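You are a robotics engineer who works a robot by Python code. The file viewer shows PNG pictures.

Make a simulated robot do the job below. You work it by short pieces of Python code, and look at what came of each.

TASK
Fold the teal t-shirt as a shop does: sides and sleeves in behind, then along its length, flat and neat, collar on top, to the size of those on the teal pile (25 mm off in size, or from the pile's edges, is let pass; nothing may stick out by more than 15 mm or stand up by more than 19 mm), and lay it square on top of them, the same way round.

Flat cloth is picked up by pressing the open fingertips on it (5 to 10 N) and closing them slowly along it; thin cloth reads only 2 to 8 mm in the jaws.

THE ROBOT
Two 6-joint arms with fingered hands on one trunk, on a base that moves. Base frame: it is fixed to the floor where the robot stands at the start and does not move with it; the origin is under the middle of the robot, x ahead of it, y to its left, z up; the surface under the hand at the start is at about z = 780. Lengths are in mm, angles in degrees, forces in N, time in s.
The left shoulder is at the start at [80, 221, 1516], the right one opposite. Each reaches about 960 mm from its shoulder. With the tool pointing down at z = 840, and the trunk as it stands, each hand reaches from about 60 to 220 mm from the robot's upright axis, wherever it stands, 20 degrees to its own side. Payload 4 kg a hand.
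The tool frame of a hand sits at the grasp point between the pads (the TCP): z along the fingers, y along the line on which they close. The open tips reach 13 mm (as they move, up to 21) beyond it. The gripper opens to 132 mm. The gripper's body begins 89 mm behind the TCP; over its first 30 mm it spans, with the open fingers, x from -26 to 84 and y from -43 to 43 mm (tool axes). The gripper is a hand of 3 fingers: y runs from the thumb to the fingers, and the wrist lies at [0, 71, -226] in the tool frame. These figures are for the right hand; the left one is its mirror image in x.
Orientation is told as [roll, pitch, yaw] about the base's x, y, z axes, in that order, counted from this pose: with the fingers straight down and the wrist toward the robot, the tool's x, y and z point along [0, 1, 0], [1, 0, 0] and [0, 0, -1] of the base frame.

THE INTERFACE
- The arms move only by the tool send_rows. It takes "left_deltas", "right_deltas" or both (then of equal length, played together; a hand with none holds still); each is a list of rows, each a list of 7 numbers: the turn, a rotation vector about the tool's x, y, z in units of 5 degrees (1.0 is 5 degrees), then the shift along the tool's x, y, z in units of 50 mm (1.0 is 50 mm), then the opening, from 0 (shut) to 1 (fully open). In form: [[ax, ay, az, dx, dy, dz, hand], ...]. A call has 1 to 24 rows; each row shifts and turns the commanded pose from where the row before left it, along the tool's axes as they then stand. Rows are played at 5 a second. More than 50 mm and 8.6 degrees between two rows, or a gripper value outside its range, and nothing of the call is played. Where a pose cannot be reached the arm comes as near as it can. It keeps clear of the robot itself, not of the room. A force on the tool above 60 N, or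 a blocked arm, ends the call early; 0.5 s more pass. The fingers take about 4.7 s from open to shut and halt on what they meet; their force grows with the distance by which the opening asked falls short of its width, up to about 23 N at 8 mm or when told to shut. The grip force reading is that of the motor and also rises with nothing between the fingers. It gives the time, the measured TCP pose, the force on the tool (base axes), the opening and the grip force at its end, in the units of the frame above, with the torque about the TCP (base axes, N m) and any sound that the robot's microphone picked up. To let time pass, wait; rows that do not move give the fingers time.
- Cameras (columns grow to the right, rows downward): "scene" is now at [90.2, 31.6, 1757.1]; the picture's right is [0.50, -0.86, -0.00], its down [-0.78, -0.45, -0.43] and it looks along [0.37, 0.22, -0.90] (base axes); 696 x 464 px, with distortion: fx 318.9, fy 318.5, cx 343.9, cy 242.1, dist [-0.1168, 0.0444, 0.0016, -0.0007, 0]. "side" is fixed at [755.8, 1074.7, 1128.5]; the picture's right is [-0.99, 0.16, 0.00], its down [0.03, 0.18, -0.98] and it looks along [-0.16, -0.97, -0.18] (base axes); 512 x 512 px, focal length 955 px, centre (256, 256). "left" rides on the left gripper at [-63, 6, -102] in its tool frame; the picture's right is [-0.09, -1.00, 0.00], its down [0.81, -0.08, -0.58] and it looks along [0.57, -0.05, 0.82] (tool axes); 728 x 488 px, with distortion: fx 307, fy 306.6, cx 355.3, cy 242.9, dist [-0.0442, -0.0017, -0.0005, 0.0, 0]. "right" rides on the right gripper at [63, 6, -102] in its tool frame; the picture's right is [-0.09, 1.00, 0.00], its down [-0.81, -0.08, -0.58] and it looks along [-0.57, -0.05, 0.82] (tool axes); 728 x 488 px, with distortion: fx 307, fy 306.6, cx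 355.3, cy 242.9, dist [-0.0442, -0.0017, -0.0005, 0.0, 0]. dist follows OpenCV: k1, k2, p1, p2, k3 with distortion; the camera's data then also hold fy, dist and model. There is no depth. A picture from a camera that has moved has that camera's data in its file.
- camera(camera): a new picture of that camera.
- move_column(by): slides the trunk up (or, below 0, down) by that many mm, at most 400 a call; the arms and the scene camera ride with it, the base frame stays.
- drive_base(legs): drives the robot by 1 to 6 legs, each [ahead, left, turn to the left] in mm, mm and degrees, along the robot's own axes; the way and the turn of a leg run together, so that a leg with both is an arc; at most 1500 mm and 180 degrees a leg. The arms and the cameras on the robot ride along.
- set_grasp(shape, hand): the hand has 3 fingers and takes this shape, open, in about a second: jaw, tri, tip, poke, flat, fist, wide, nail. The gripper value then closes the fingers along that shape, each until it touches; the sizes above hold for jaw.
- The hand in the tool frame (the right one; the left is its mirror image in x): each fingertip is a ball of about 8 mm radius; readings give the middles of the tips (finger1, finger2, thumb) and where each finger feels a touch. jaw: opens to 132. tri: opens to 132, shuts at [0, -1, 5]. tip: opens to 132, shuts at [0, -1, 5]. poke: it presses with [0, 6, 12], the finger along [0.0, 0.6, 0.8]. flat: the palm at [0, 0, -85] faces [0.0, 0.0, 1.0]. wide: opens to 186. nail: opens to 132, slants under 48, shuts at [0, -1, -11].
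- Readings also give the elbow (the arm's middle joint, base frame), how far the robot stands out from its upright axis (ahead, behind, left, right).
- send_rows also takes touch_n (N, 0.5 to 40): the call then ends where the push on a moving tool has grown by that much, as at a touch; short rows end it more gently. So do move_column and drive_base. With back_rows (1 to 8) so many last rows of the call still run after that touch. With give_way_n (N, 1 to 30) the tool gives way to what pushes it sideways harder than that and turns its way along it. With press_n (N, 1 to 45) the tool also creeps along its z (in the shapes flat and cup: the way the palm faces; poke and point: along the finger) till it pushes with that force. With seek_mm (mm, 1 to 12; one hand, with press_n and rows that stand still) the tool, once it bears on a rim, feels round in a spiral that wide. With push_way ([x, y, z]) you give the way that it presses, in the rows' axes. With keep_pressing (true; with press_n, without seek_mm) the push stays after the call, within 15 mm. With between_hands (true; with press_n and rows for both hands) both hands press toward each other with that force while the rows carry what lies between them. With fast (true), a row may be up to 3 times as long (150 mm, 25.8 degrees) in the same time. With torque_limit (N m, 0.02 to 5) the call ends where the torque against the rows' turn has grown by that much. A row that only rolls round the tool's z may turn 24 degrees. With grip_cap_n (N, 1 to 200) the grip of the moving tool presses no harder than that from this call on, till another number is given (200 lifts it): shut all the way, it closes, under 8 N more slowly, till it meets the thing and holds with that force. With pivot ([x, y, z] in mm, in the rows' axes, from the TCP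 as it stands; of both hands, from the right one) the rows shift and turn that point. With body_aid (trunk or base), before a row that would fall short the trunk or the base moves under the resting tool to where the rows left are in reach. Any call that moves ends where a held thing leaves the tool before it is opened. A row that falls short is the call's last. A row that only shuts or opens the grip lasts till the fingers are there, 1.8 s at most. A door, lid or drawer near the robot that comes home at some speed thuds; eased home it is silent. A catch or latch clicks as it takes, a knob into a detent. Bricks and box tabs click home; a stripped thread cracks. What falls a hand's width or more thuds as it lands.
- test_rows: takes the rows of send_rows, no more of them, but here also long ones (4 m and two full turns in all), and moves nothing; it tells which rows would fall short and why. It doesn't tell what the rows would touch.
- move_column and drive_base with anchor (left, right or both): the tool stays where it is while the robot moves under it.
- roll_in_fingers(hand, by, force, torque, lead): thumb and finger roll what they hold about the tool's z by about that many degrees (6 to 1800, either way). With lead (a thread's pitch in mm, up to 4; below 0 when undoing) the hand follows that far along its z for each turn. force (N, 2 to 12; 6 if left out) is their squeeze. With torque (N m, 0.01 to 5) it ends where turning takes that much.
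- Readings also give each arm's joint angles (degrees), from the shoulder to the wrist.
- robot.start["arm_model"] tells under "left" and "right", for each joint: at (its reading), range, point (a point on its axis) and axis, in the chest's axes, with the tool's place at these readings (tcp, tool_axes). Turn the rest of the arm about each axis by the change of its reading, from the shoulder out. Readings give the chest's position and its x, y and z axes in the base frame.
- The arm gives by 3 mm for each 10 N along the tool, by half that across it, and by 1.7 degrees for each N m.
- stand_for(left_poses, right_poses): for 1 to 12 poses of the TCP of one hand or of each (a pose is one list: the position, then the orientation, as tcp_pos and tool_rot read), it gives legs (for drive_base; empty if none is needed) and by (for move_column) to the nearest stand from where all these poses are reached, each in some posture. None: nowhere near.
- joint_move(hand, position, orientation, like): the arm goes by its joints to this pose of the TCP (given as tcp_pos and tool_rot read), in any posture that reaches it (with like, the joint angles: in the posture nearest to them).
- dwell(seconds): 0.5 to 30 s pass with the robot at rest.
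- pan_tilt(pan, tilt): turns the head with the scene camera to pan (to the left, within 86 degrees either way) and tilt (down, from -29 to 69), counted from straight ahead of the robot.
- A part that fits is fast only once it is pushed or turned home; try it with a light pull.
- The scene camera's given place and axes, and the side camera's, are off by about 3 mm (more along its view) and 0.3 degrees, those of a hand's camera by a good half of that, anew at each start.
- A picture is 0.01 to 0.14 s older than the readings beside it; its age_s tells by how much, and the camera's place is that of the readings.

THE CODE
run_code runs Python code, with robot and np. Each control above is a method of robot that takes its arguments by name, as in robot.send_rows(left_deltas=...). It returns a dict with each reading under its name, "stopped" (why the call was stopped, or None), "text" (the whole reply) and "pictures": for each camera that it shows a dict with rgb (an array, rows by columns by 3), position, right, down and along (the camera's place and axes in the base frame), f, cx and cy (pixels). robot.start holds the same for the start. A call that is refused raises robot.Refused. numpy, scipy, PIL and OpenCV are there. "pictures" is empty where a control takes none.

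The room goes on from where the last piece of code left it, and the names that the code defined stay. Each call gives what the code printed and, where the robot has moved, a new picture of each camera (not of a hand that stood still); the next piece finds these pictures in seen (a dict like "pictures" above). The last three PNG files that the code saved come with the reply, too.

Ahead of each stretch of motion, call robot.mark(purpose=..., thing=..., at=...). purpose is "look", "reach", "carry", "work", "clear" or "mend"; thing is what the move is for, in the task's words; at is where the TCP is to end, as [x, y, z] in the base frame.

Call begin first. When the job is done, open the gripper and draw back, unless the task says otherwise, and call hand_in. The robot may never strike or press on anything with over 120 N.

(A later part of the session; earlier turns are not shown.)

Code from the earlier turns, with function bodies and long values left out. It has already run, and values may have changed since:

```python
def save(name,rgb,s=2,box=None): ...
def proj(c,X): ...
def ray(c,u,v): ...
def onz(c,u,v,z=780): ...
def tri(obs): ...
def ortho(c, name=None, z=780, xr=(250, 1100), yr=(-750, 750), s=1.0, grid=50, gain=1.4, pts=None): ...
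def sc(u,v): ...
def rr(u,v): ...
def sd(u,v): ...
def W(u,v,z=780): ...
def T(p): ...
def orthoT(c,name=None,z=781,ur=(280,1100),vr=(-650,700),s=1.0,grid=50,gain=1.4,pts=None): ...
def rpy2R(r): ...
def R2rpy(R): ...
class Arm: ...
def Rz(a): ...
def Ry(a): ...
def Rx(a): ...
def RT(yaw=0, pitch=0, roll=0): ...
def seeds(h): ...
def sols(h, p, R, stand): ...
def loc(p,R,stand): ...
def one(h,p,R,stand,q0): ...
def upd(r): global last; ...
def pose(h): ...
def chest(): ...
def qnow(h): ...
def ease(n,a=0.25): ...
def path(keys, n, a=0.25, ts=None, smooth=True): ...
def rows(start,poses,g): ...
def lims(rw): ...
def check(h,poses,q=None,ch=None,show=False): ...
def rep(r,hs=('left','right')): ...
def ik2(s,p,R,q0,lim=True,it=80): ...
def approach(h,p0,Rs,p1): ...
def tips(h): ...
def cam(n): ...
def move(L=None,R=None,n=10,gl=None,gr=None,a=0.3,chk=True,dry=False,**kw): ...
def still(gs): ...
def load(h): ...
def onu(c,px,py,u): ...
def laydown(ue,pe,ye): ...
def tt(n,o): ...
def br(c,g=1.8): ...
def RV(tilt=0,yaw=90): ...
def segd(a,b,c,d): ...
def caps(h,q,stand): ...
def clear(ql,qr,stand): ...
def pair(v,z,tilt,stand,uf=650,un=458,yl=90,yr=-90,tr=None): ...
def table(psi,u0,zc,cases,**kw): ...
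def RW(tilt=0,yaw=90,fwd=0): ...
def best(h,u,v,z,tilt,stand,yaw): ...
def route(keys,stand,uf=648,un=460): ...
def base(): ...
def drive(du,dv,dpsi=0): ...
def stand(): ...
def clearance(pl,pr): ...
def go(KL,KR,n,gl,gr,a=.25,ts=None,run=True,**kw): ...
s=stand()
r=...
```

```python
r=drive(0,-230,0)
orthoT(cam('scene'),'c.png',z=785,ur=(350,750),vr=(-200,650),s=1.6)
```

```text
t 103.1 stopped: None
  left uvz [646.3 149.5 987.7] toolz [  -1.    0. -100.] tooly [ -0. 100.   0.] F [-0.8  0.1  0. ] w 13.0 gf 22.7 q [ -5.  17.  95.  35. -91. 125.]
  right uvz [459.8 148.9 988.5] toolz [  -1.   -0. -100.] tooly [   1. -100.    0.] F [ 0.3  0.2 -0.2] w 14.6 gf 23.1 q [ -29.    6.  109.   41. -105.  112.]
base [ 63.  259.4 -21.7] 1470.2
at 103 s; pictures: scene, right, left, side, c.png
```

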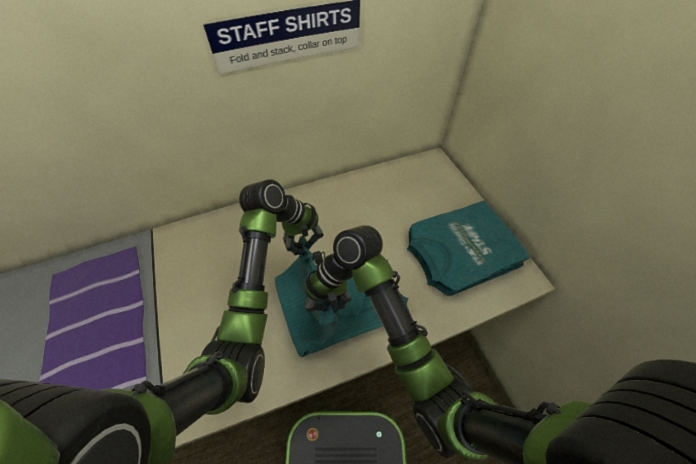

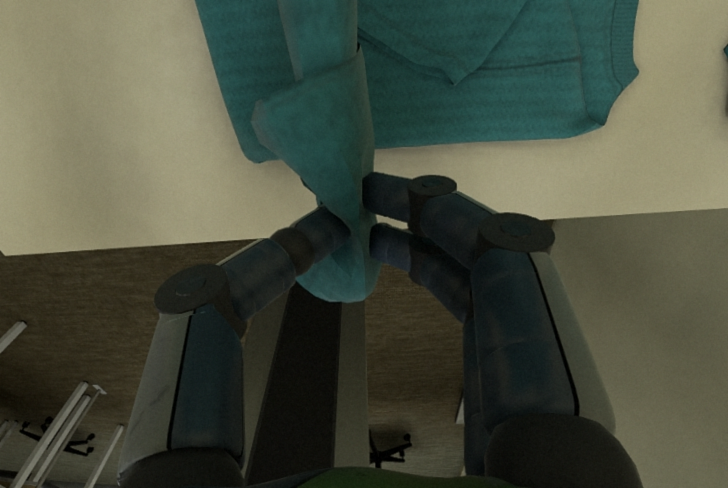

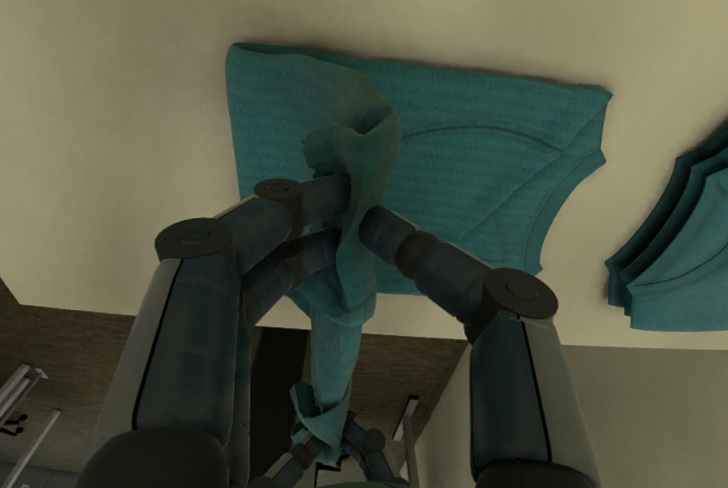

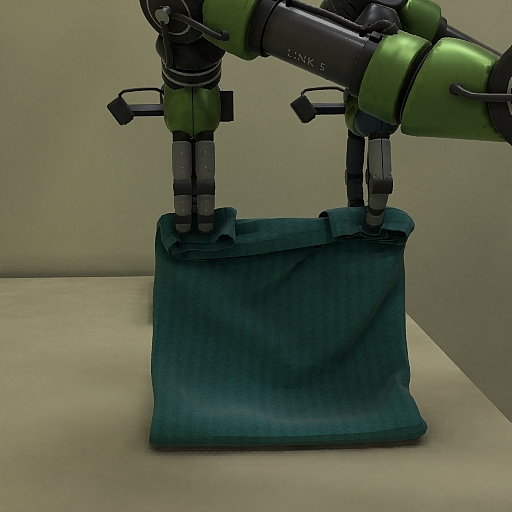

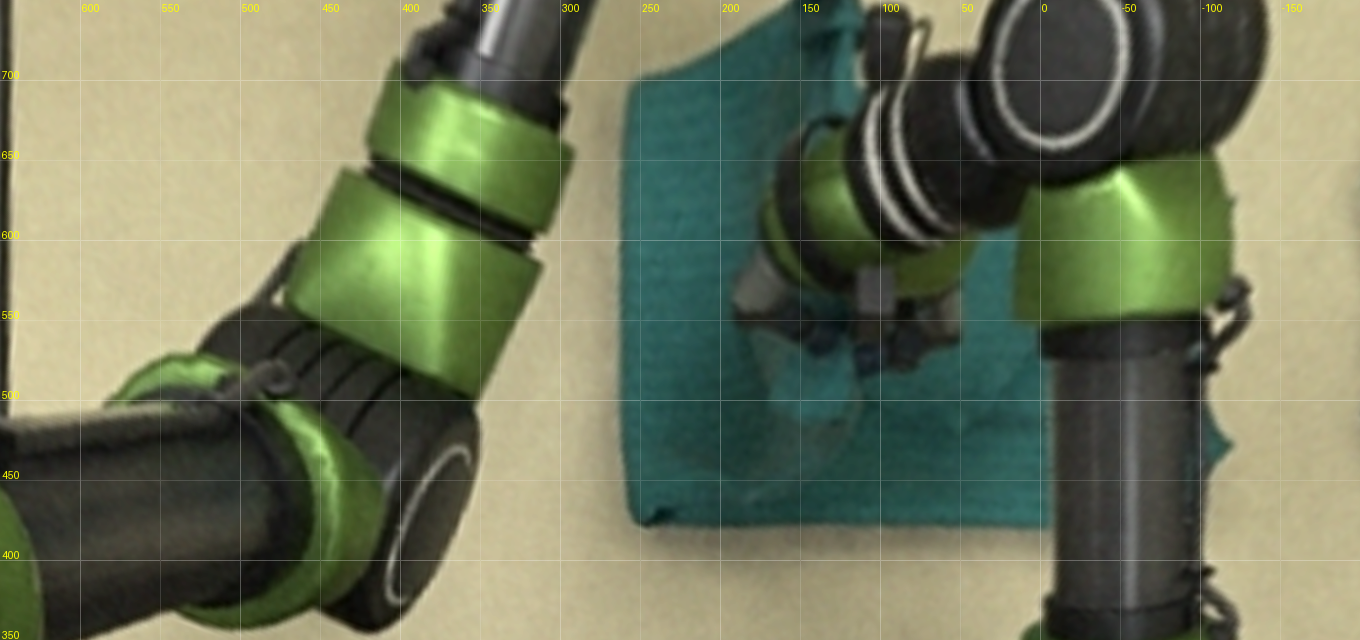

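```python
kp=[(128,1016,0),(72,950,3),(22,872,6),(-6,826,8)]
r=go([((647,v,z),RW(t,90)) for v,z,t in kp],[((462,v,z),RW(t,-90)) for v,z,t in kp],18,0,0,a=.25)
orthoT(cam('scene'),'c.png',z=795,ur=(350,750),vr=(-250,400),s=2)
save('b.png',br(cam('side')),4,(120,290,512,512))
```

```text
left err 0.0 margin 21.8 max dq 7.1 end q [-22.  41.  29.  30. -51. 118.]
right err 0.0 margin 4.8 max dq 3.5 end q [  -4.    7.   79.   46. -101.   75.]
  arm-arm 45.0 wall 456.0
  lims (np.float64(0.6), np.float64(21.8)) (np.float64(0.6), np.float64(21.8))
t 108.1 stopped: None
  left uvz [647.6  -6.  825.7] toolz [  0.  14. -99.] tooly [-0. 99. 14.] F [-0.7  0.7 -0.1] w 12.0 gf 23.1 q [-22.  41.  30.  29. -51. 119.]
  right uvz [462.2  -6.4 825.7] toolz [ -1.  14. -99.] tooly [  0. -99. -14.] F [0.4 0.1 0.1] w 13.2 gf 23.3 q [  -4.    7.   79.   46. -100.   75.]
at 108 s; pictures: scene, right, left, side, c.png, b.png
```

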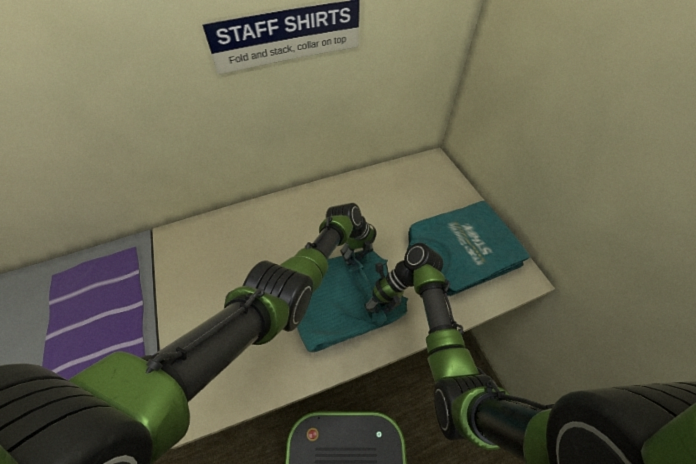

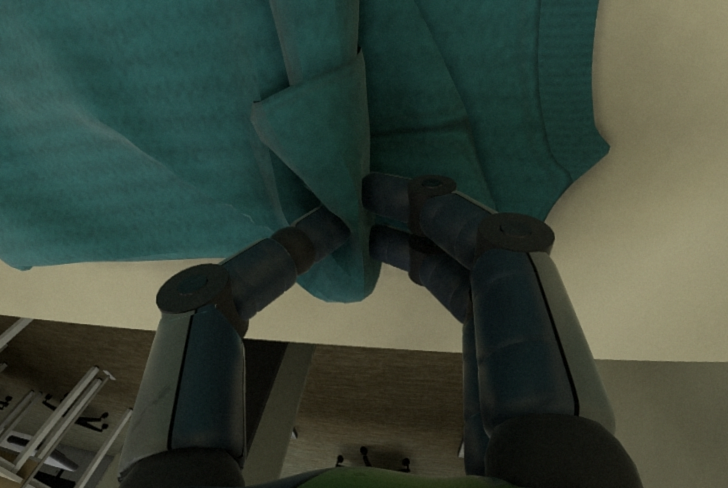

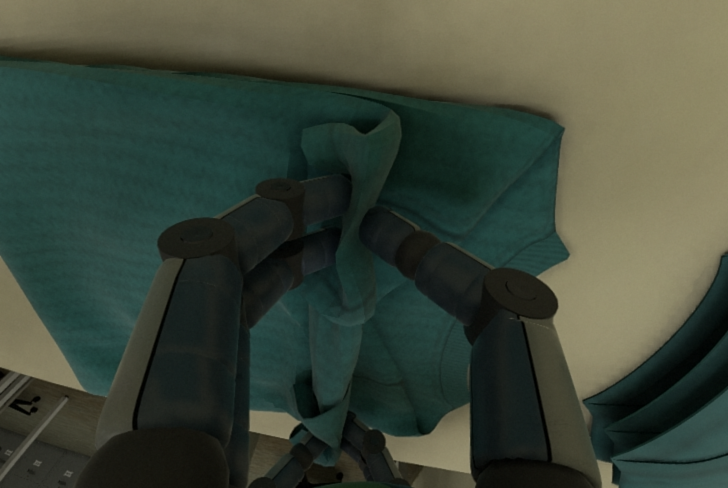

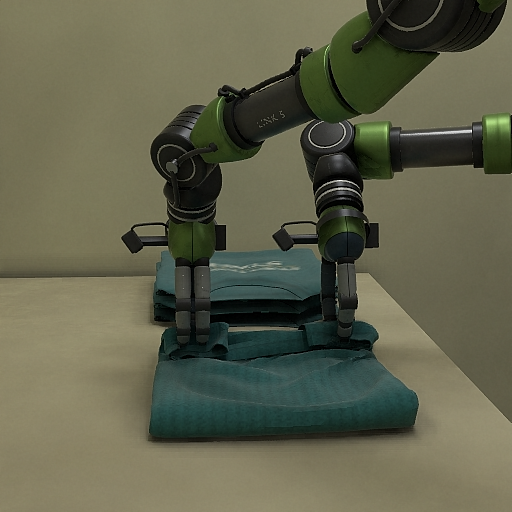

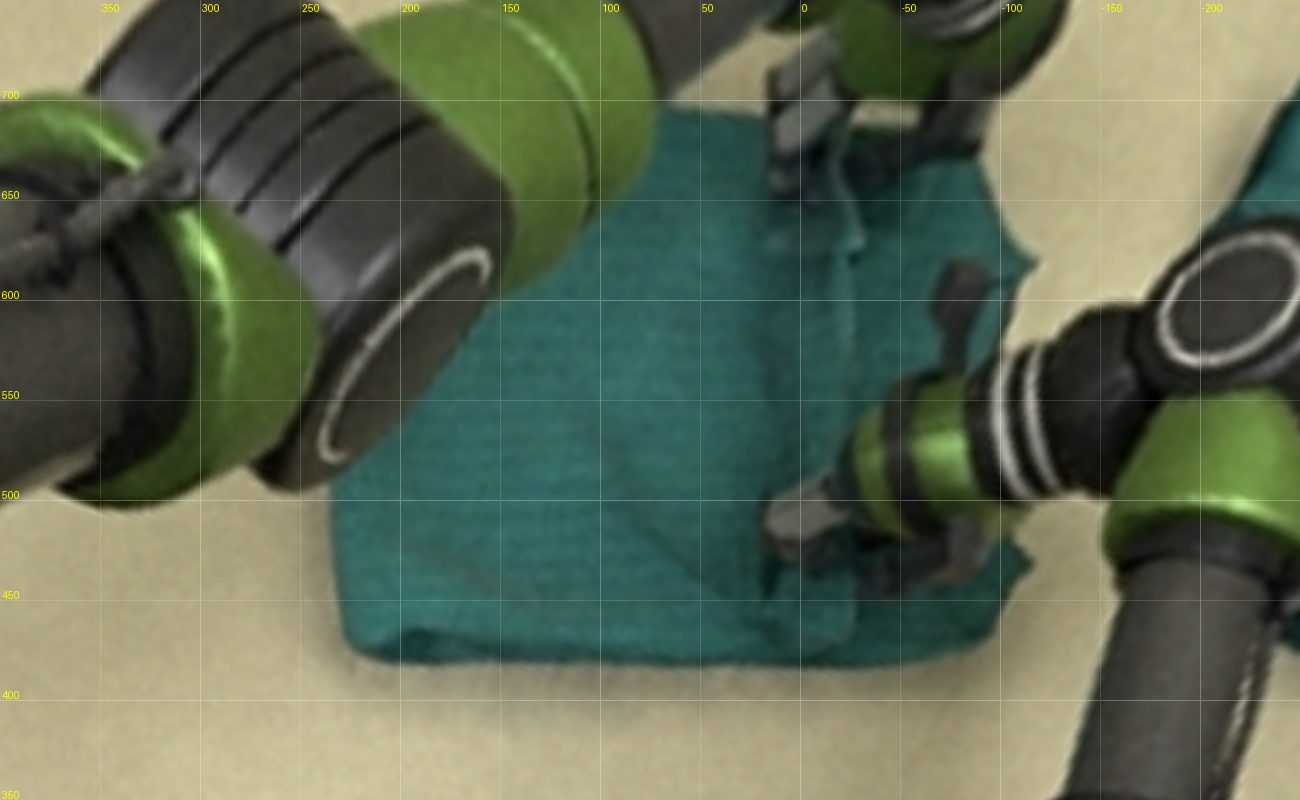

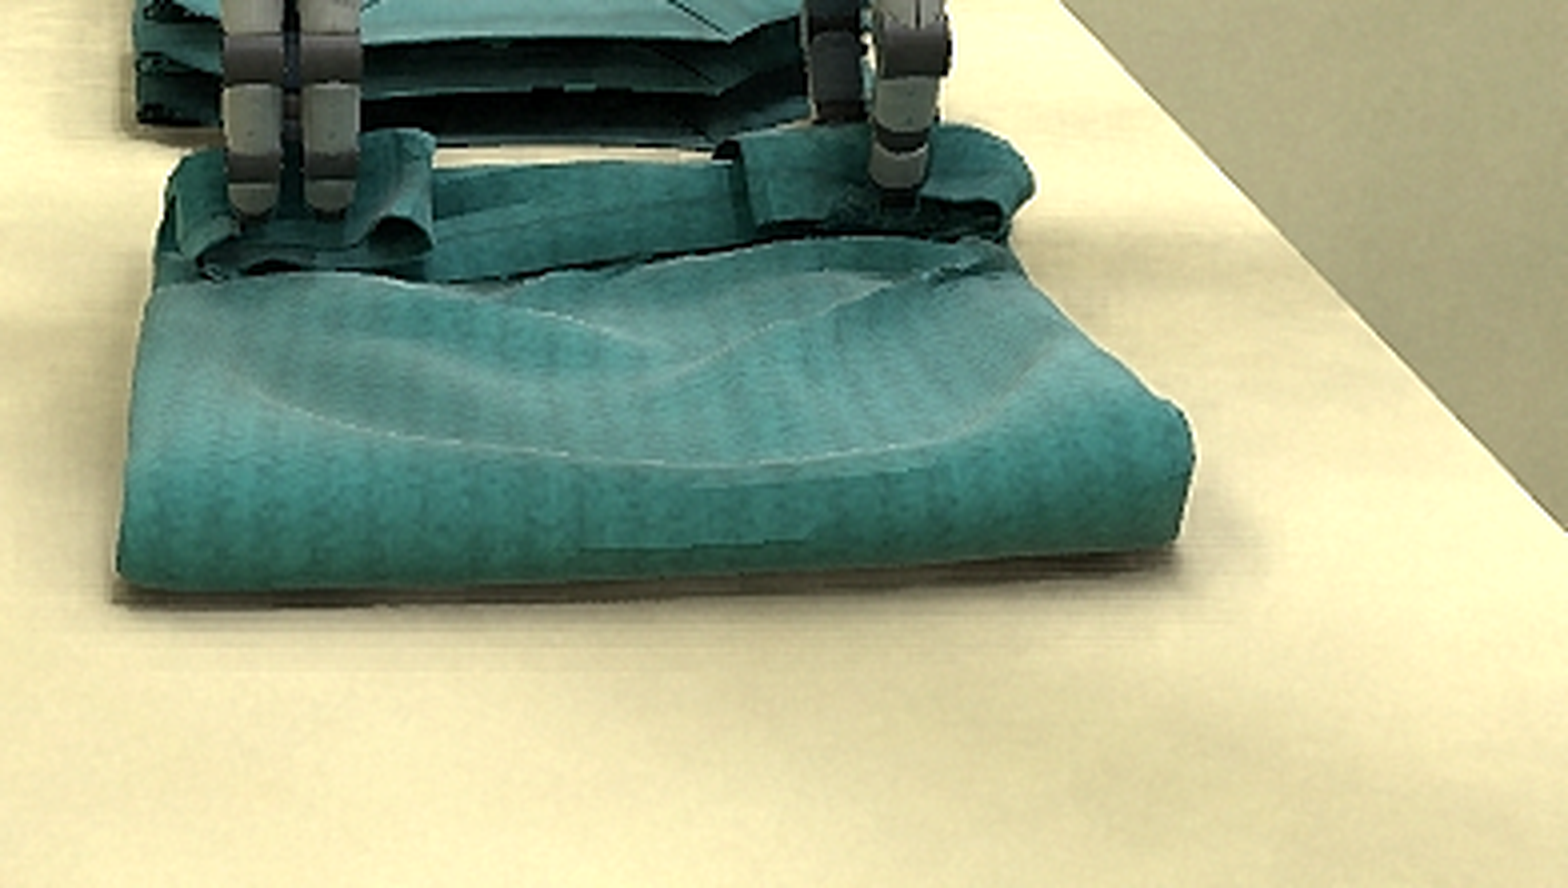

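```python
S11=dict(seen)
g=[0,0,0,0]+list(np.linspace(.14,.48,9))+[.48]
ts=np.array([0,.28,1])
r=go([((647,-16,822),RW(6,90)),((647,-18,826),RW(-6,90))],[((462,-16,822),RW(6,-90)),((462,-18,826),RW(-6,-90))],14,g,g,a=0,ts=ts)
save('a.png',br(cam('left')),3,(180,60,600,488))
save('b.png',br(cam('side')),4,(120,290,512,512))
print(tips('left'),tips('right'))
```

```text
left err 0.0 margin 23.2 max dq 2.3 end q [-18.  33.  41.  46. -50. 107.]
right err 0.0 margin 14.4 max dq 1.1 end q [-10.   5.  85.  33. -97.  80.]
  arm-arm 45.0 wall 453.0
  lims (np.float64(1.2), np.float64(3.6)) (np.float64(1.2), np.float64(3.4))
t 111.5 stopped: None
  left uvz [646.4 -17.5 826.6] toolz [ -0. -10. -99.] tooly [  0.  99. -10.] F [-0.  -0.6 -0.3] w 62.9 gf 0.0 q [-18.  33.  41.  46. -50. 107.]
  right uvz [462.2 -17.  826. ] toolz [   0.  -10. -100.] tooly [  -0. -100.   10.] F [-0.1 -0.  -0.1] w 62.4 gf 0.0 q [ -9.   5.  85.  34. -96.  79.]
[array([658.3,  20.7, 817.6]), array([634.9,  22.2, 817.5]), array([646.5, -58.6, 827.1])] [array([474.5, -57. , 825.3]), array([449.6, -56.4, 824.5]), array([462.4,  22.4, 817.9])]
at 111 s; pictures: scene, right, left, side, a.png, b.png
```

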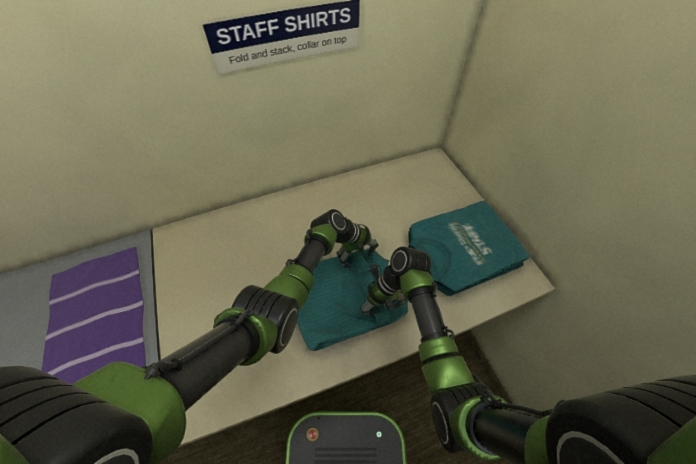

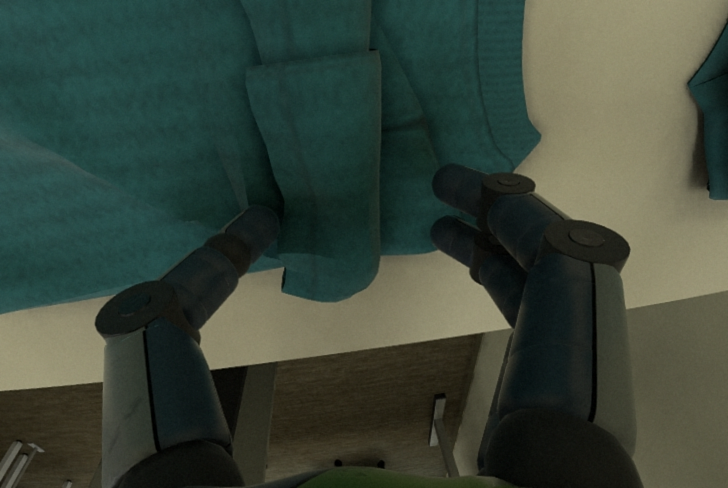

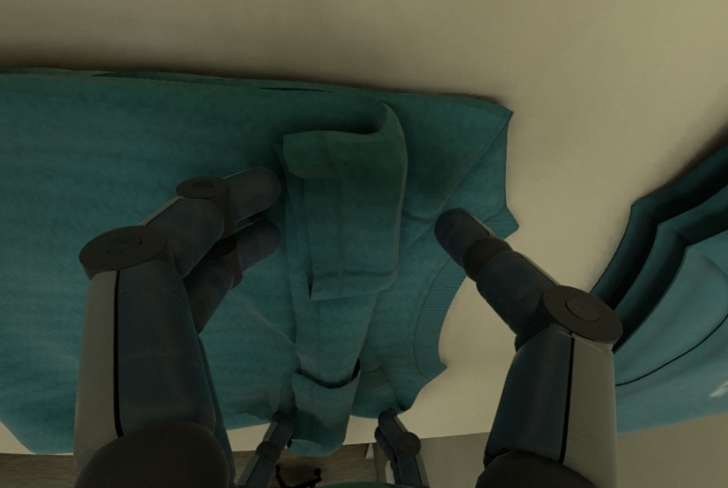

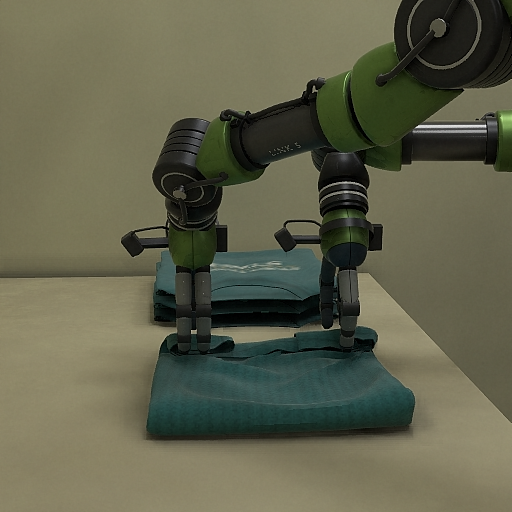

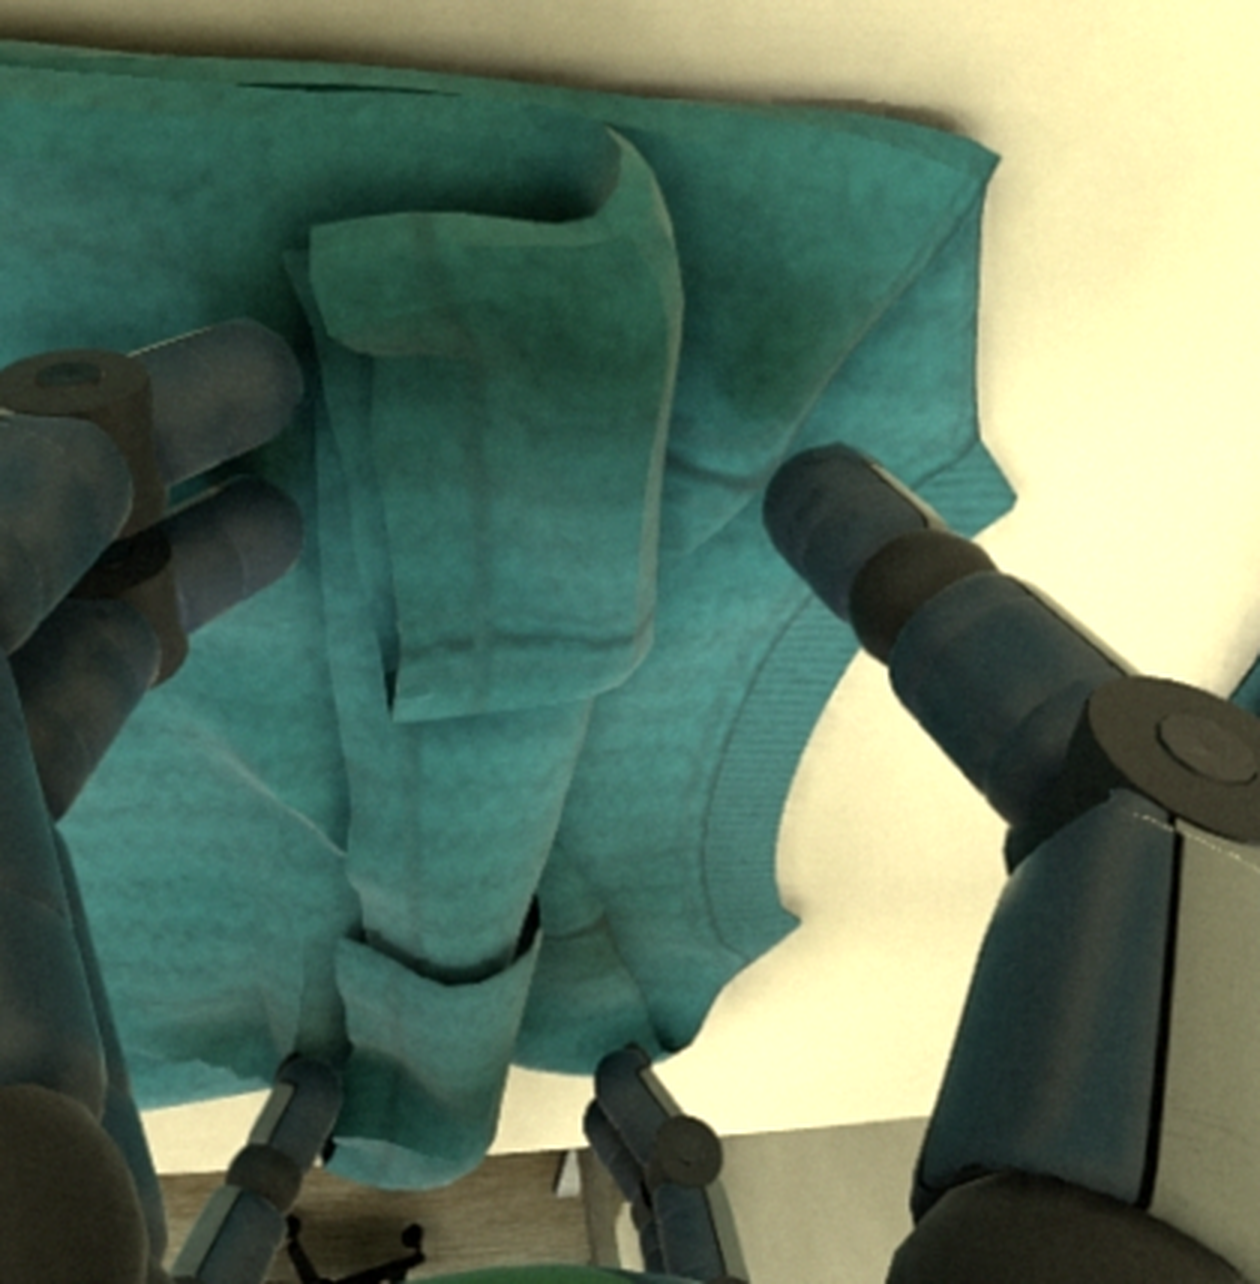

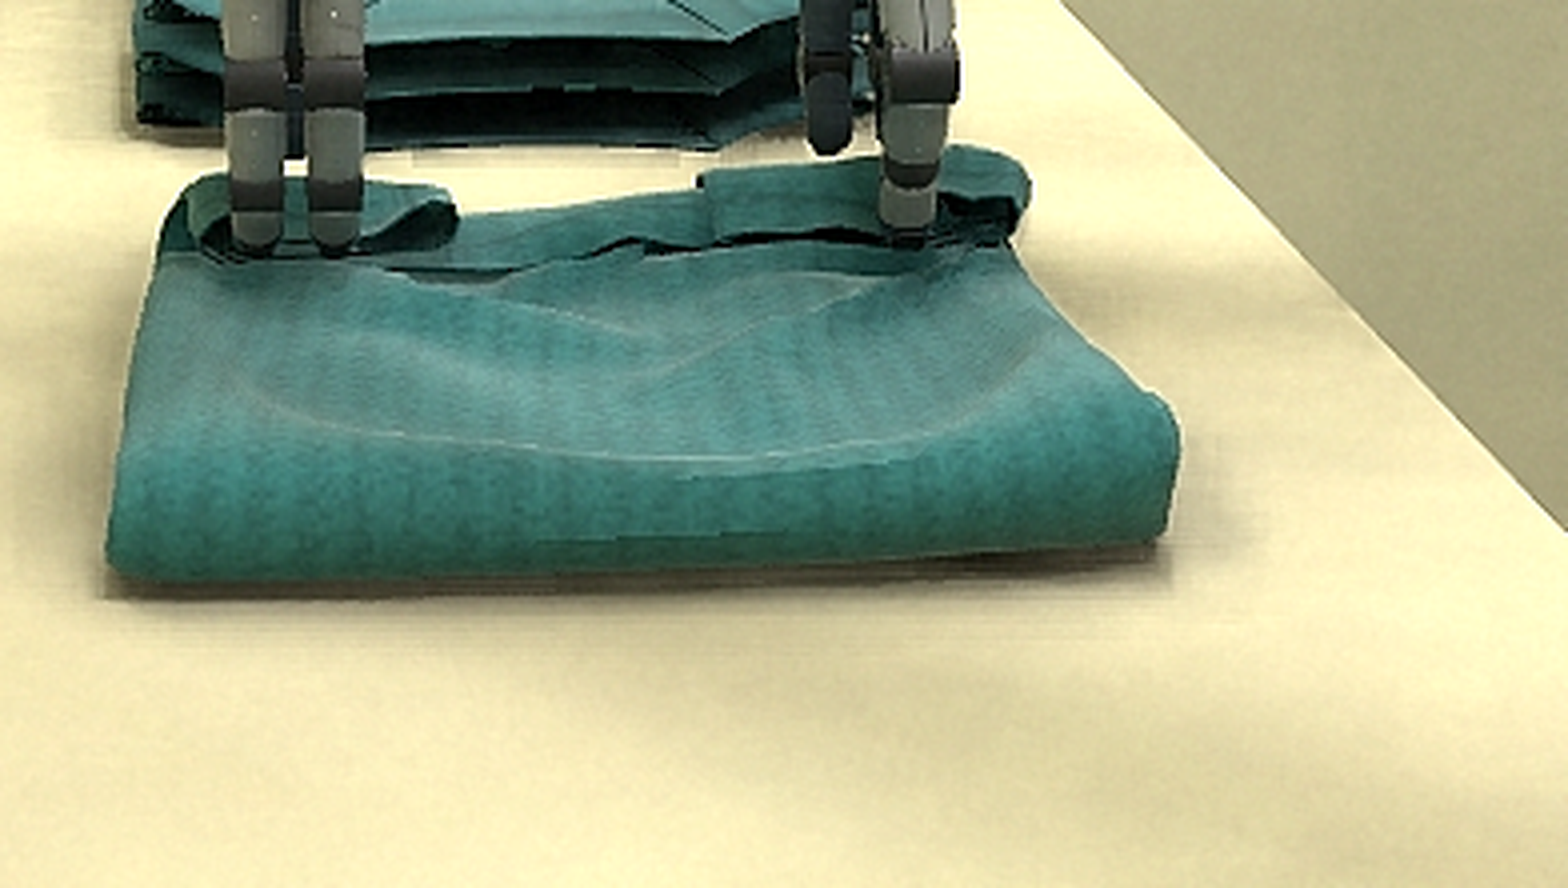

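```python
robot.mark(purpose="work",thing="teal t-shirt",at=[float(x) for x in W(647,-105,830)])
def tcp_for(vt,zt,tilt,half=39.5):  # TCP so that the +v tip's middle is at (vt,zt)
    a=np.radians(tilt); return vt-(half*np.cos(a)+4.7*np.sin(a)), zt-(half*np.sin(a)-4.7*np.cos(a))
kp=[(14,813.5,-10),(-20,813.5,-16),(-45,813,-19)]
KL=[((647,*tcp_for(*k)),RW(k[2],90)) for k in kp];KR=[((462,*tcp_for(*k)),RW(k[2],-90)) for k in kp]
r=go(KL,KR,10,.48,.48,a=.15)
save('a.png',br(cam('left')),3,(180,60,600,488))
save('b.png',br(cam('side')),4,(120,290,512,512))
print(tips('left'),tips('right'))
```

```text
left err 0.0 margin 12.6 max dq 6.7 end q [-20.  45.  15.  77. -41.  77.]
right err 0.0 margin 18.7 max dq 1.6 end q [ -8.   5.  86.  20. -96.  78.]
  arm-arm 45.0 wall 483.0
  lims (np.float64(1.6), np.float64(10.3)) (np.float64(1.6), np.float64(10.4))
t 114.1 stopped: None
  left uvz [647.2 -80.2 830.3] toolz [ -0. -32. -95.] tooly [ -0.  95. -32.] F [-0.3  0.1 -0.6] w 62.9 gf 0.2 q [-20.  45.  14.  77. -41.  77.]
  right uvz [461.7 -81.1 830.4] toolz [  0. -32. -95.] tooly [ -0. -95.  32.] F [0.  0.6 0.3] w 62.6 gf 0.0 q [ -8.   5.  86.  21. -96.  77.]
[array([658.8, -45. , 812.9]), array([635.4, -43.8, 812.6]), array([ 647.5, -120.2,  840.1])] [array([ 474. , -120.2,  838.8]), array([ 449.1, -119.8,  837.8]), array([461.2, -44.2, 813. ])]
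at 114 s; pictures: scene, right, left, side, a.png, b.png
```

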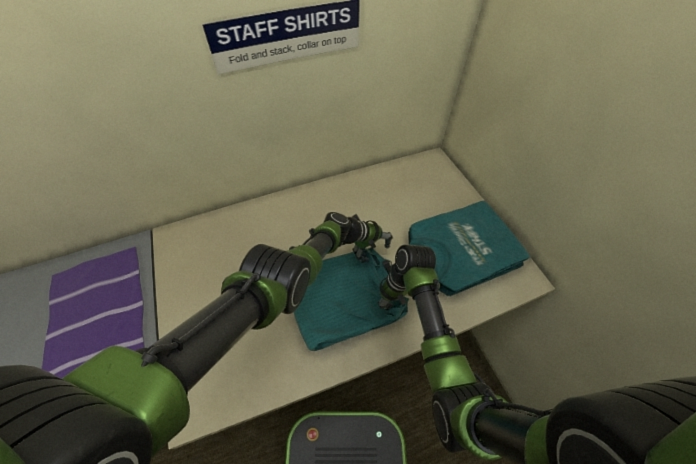

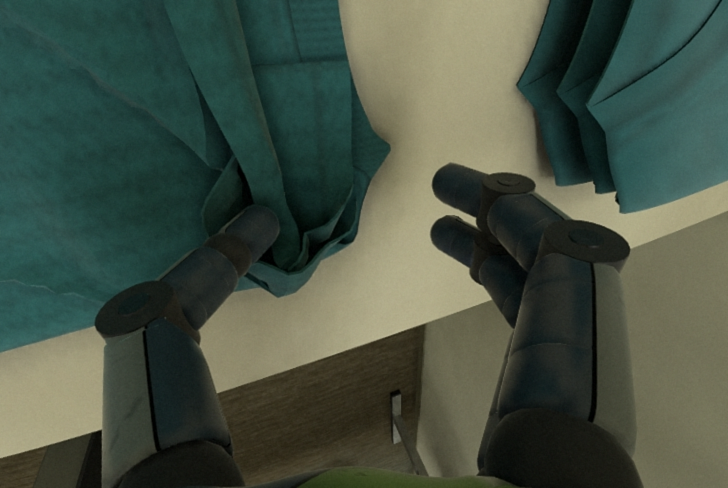

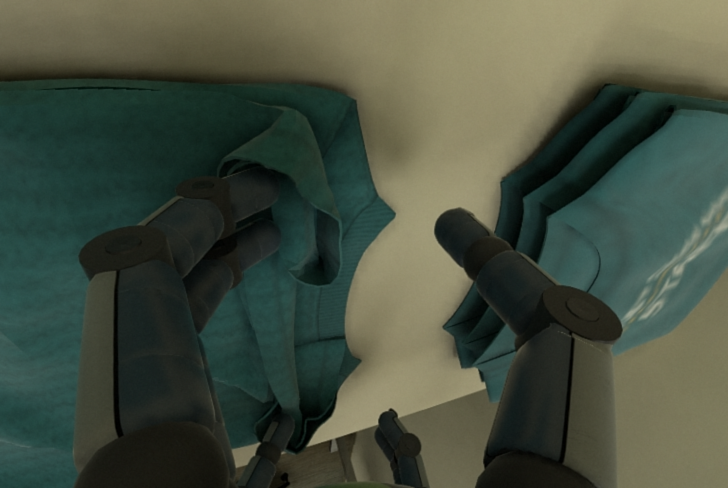

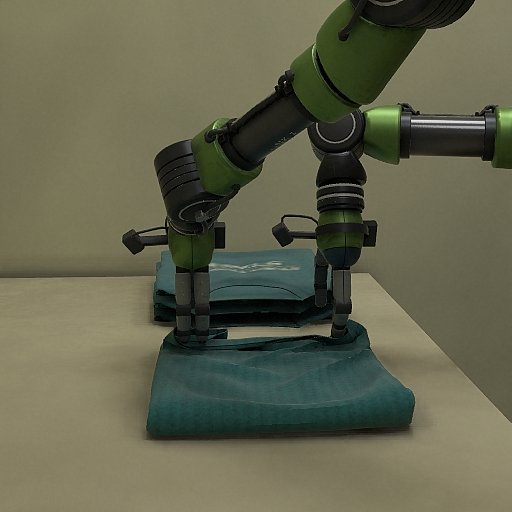

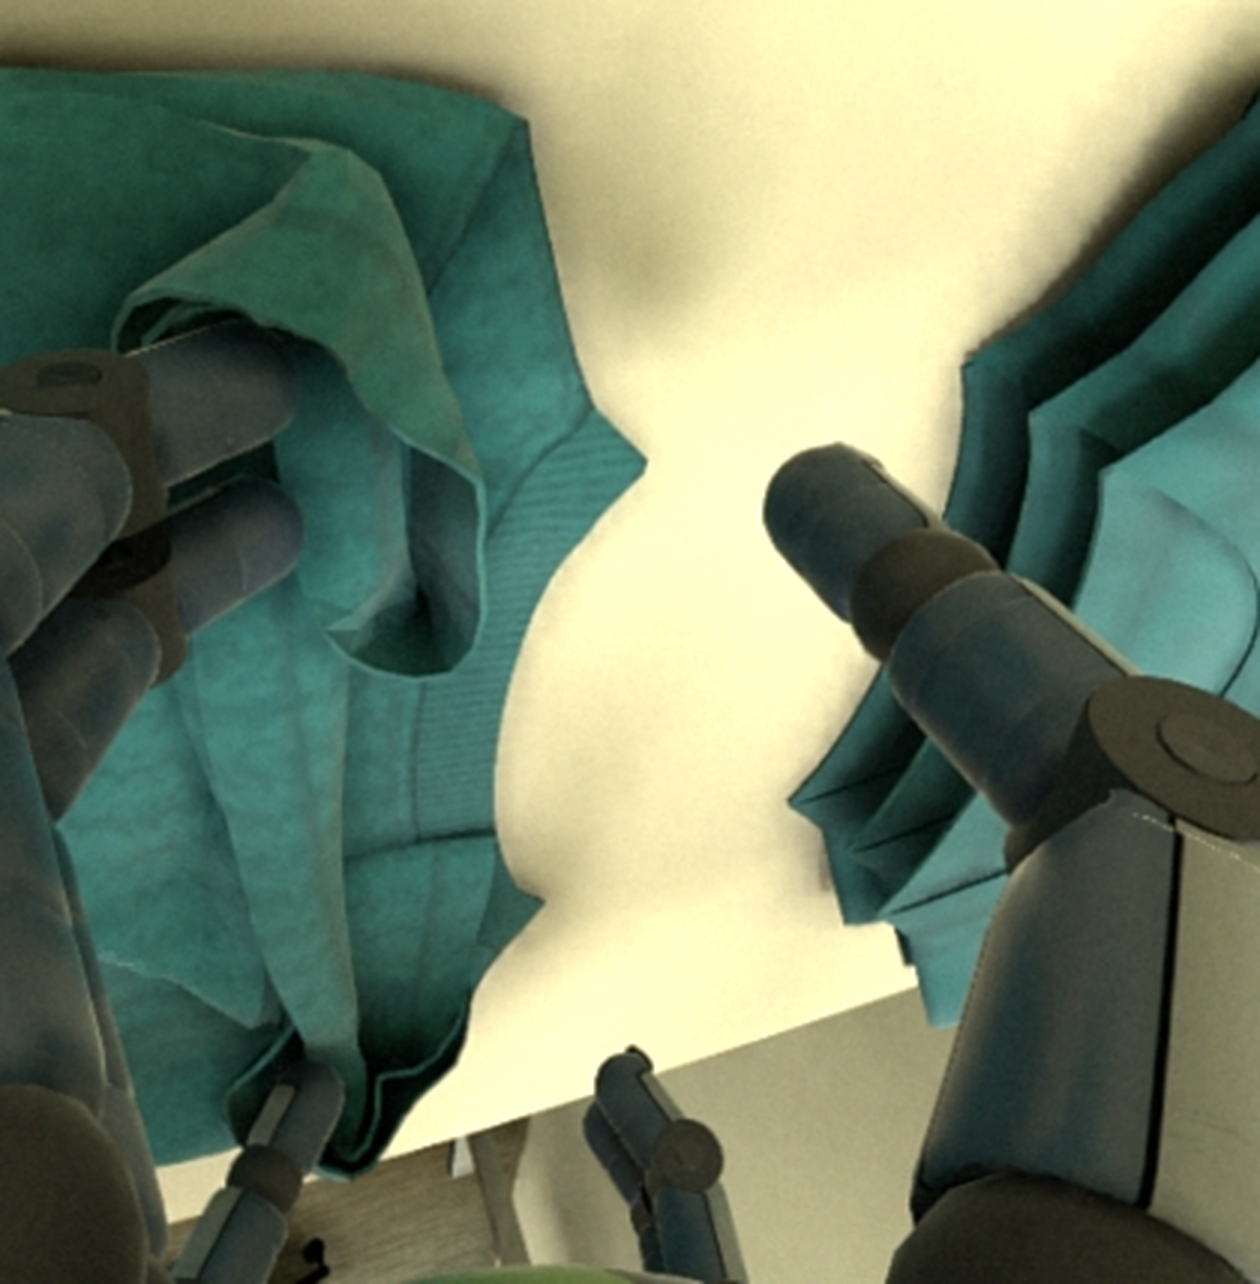

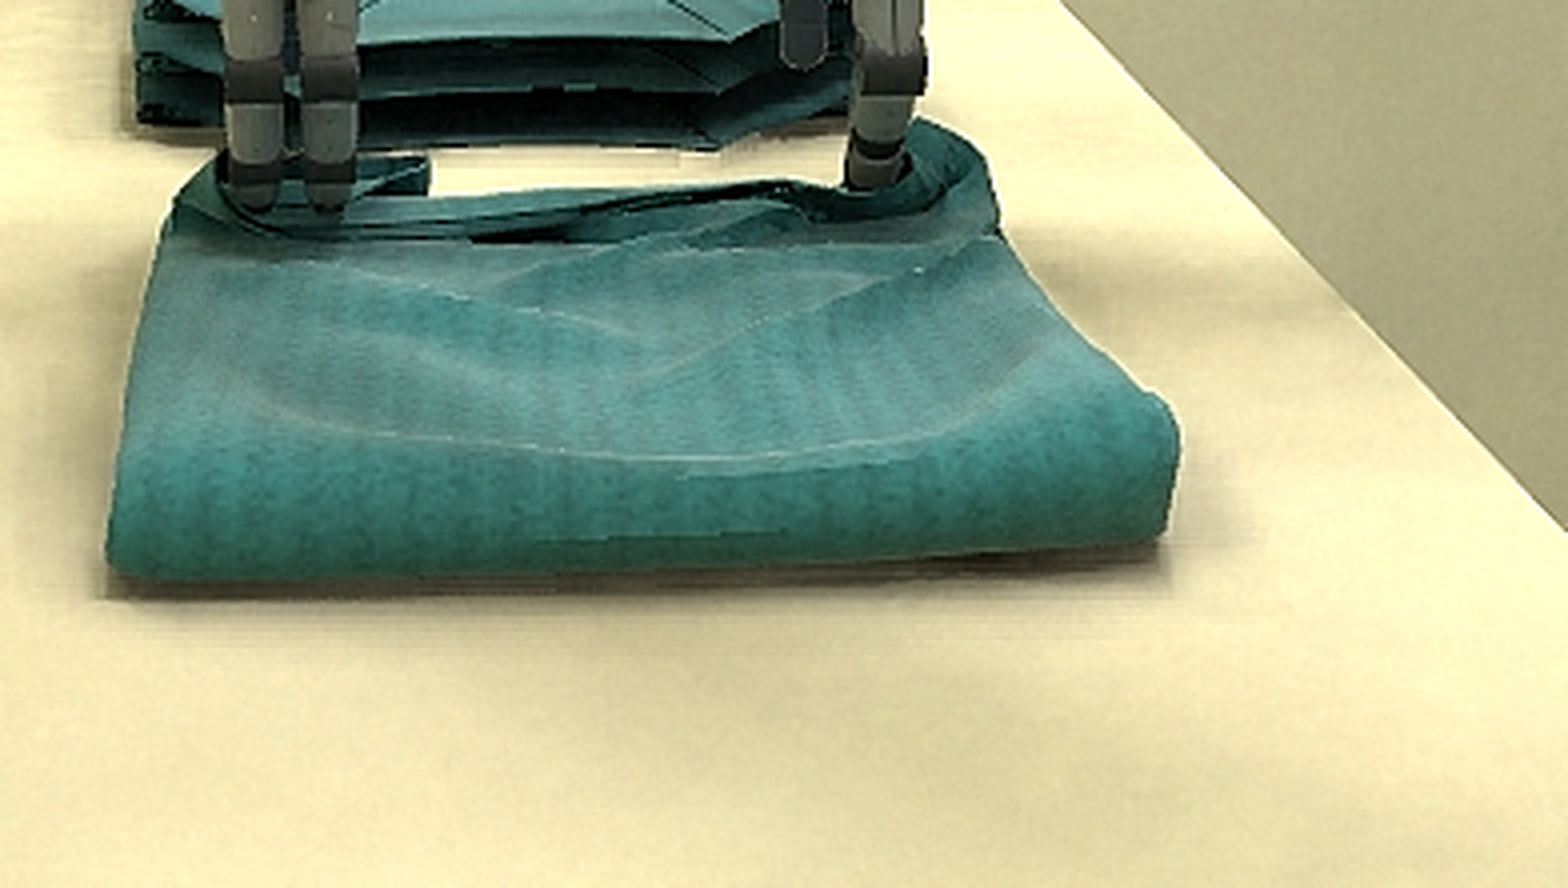

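```python
S12=dict(seen)
save('a.png',br(seen['right'],2.2),4,(130,0,430,320))
save('b.png',br(seen['scene'],2.2),7,(285,225,425,360))
lc,rc,sdc,c=seen['left'],seen['right'],seen['side'],seen['scene']
orthoT(lc,'c.png',z=806,ur=(400,720),vr=(-150,100),s=3.5,grid=25,gain=2.0,pts=[[t] for t in tips('left')+tips('right')])
```

```text
at 114 s; pictures: a.png, b.png, c.png
```

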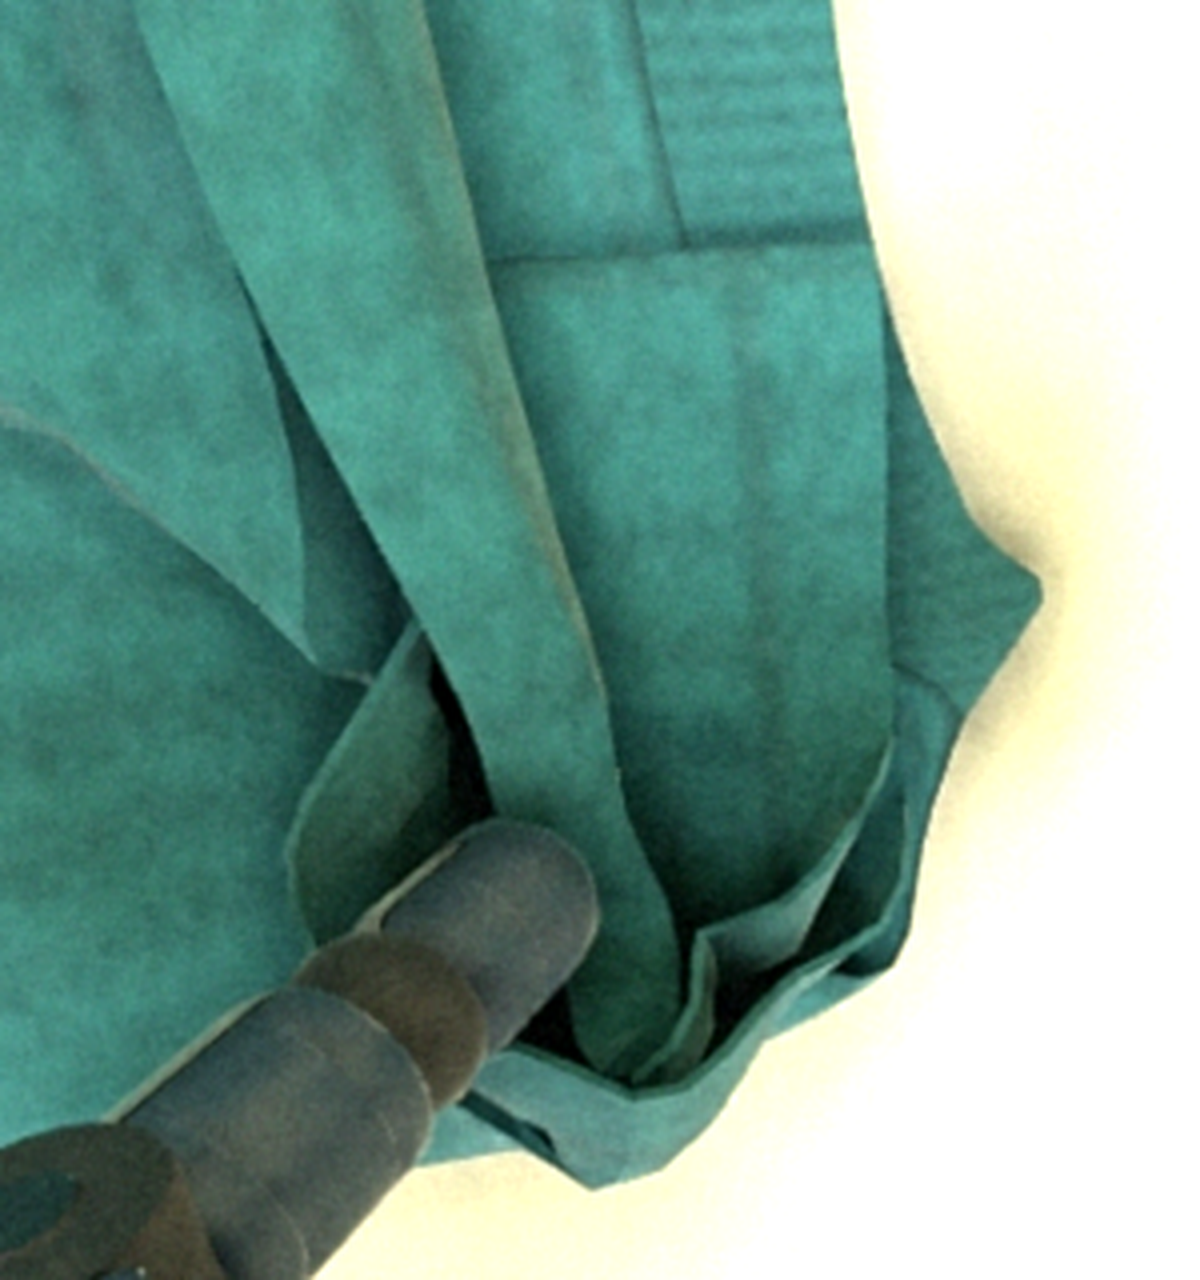

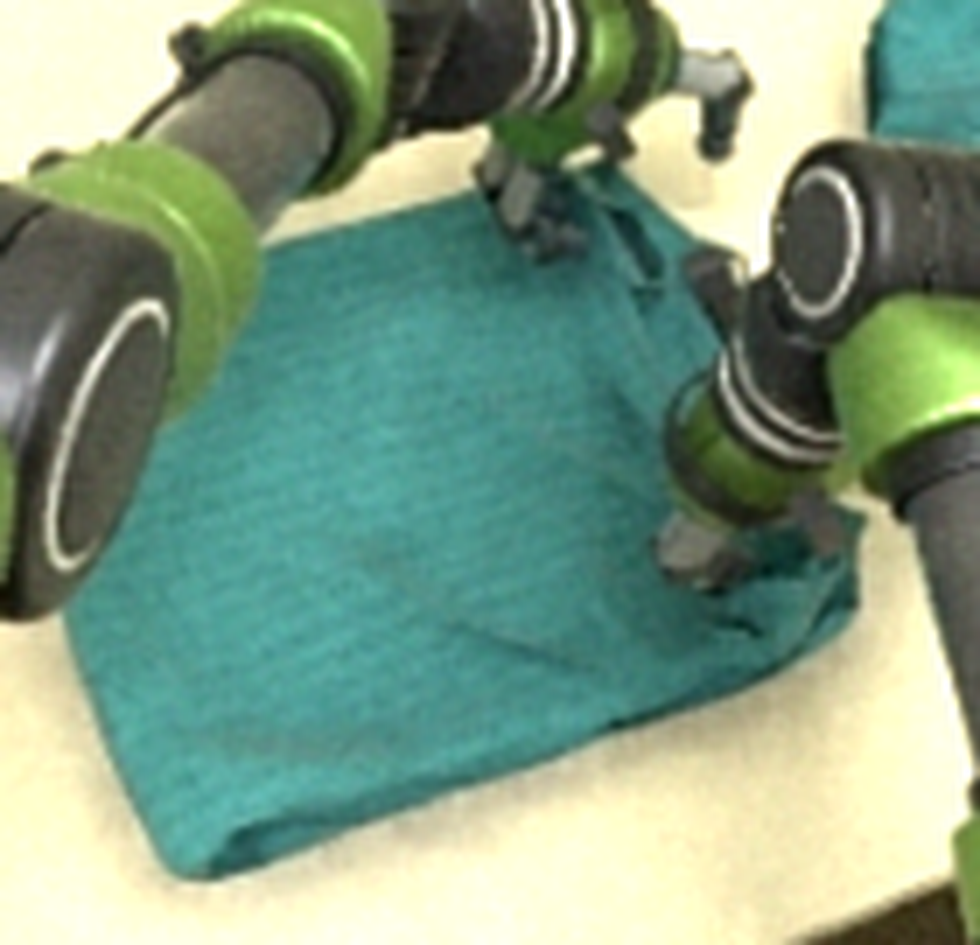

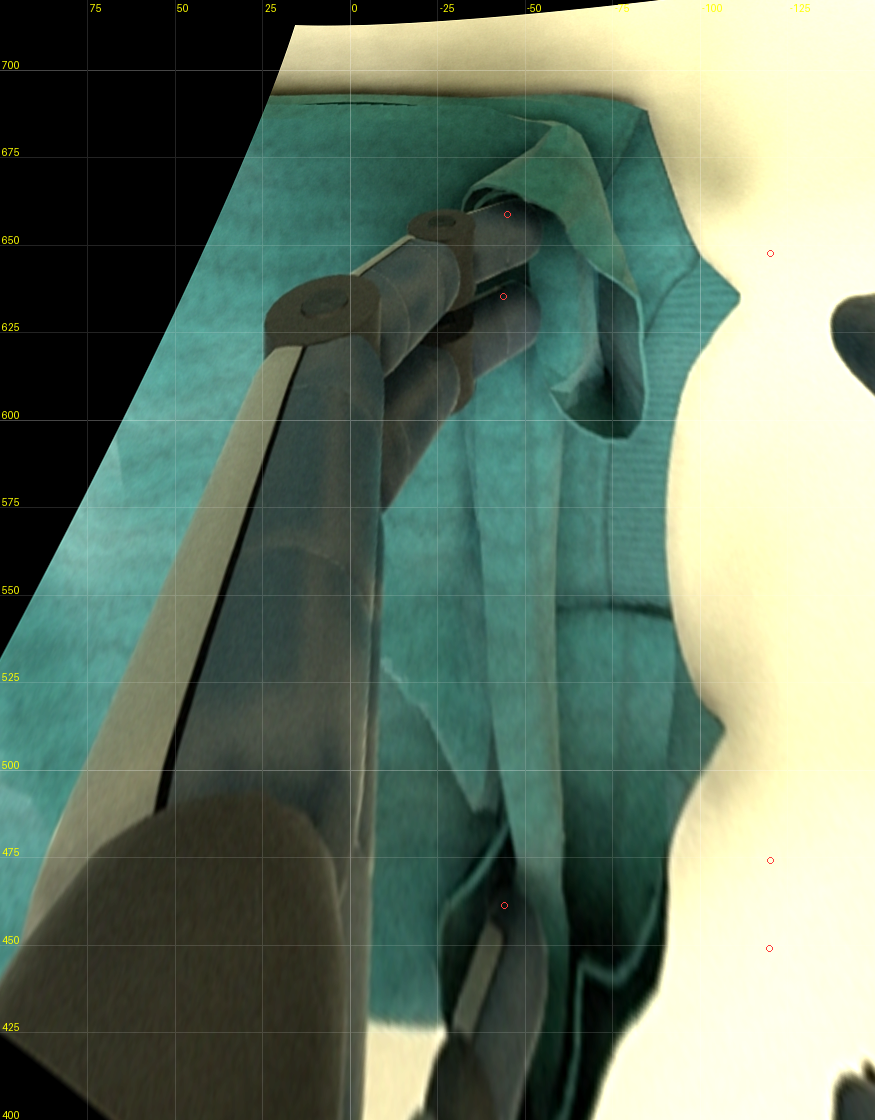

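```python
r=drive(0,-48,0)
save('a.png',br(cam('left'),2.0),3,(60,40,480,488))
save('b.png',br(cam('right'),2.2),3,(40,0,440,340))
save('c.png',br(cam('side')),4,(120,290,512,512))
print(tips('left'),tips('right'))
```

```text
t 116.0 stopped: None
  left uvz [ 647.  -126.7  830.8] toolz [ -0. -32. -95.] tooly [ -0.  95. -32.] F [-0.1 -0.  -0.8] w 62.9 gf 0.1 q [-20.  45.  13.  77. -41.  76.]
  right uvz [ 461.  -127.7  830.7] toolz [  0. -32. -95.] tooly [  0. -95.  32.] F [ 0.1  0.2 -0.3] w 62.6 gf 0.1 q [ -8.   5.  86.  21. -96.  77.]
base [ 62.5 210.6 -21.7] 1470.2
[array([658.5, -91.5, 813.4]), array([635.1, -90.3, 813.1]), array([ 647.3, -166.7,  840.6])] [array([ 473.4, -166.8,  839.2]), array([ 448.5, -166.5,  838.2]), array([460.4, -90.9, 813.2])]
at 116 s; pictures: scene, right, left, side, a.png, b.png, c.png
```

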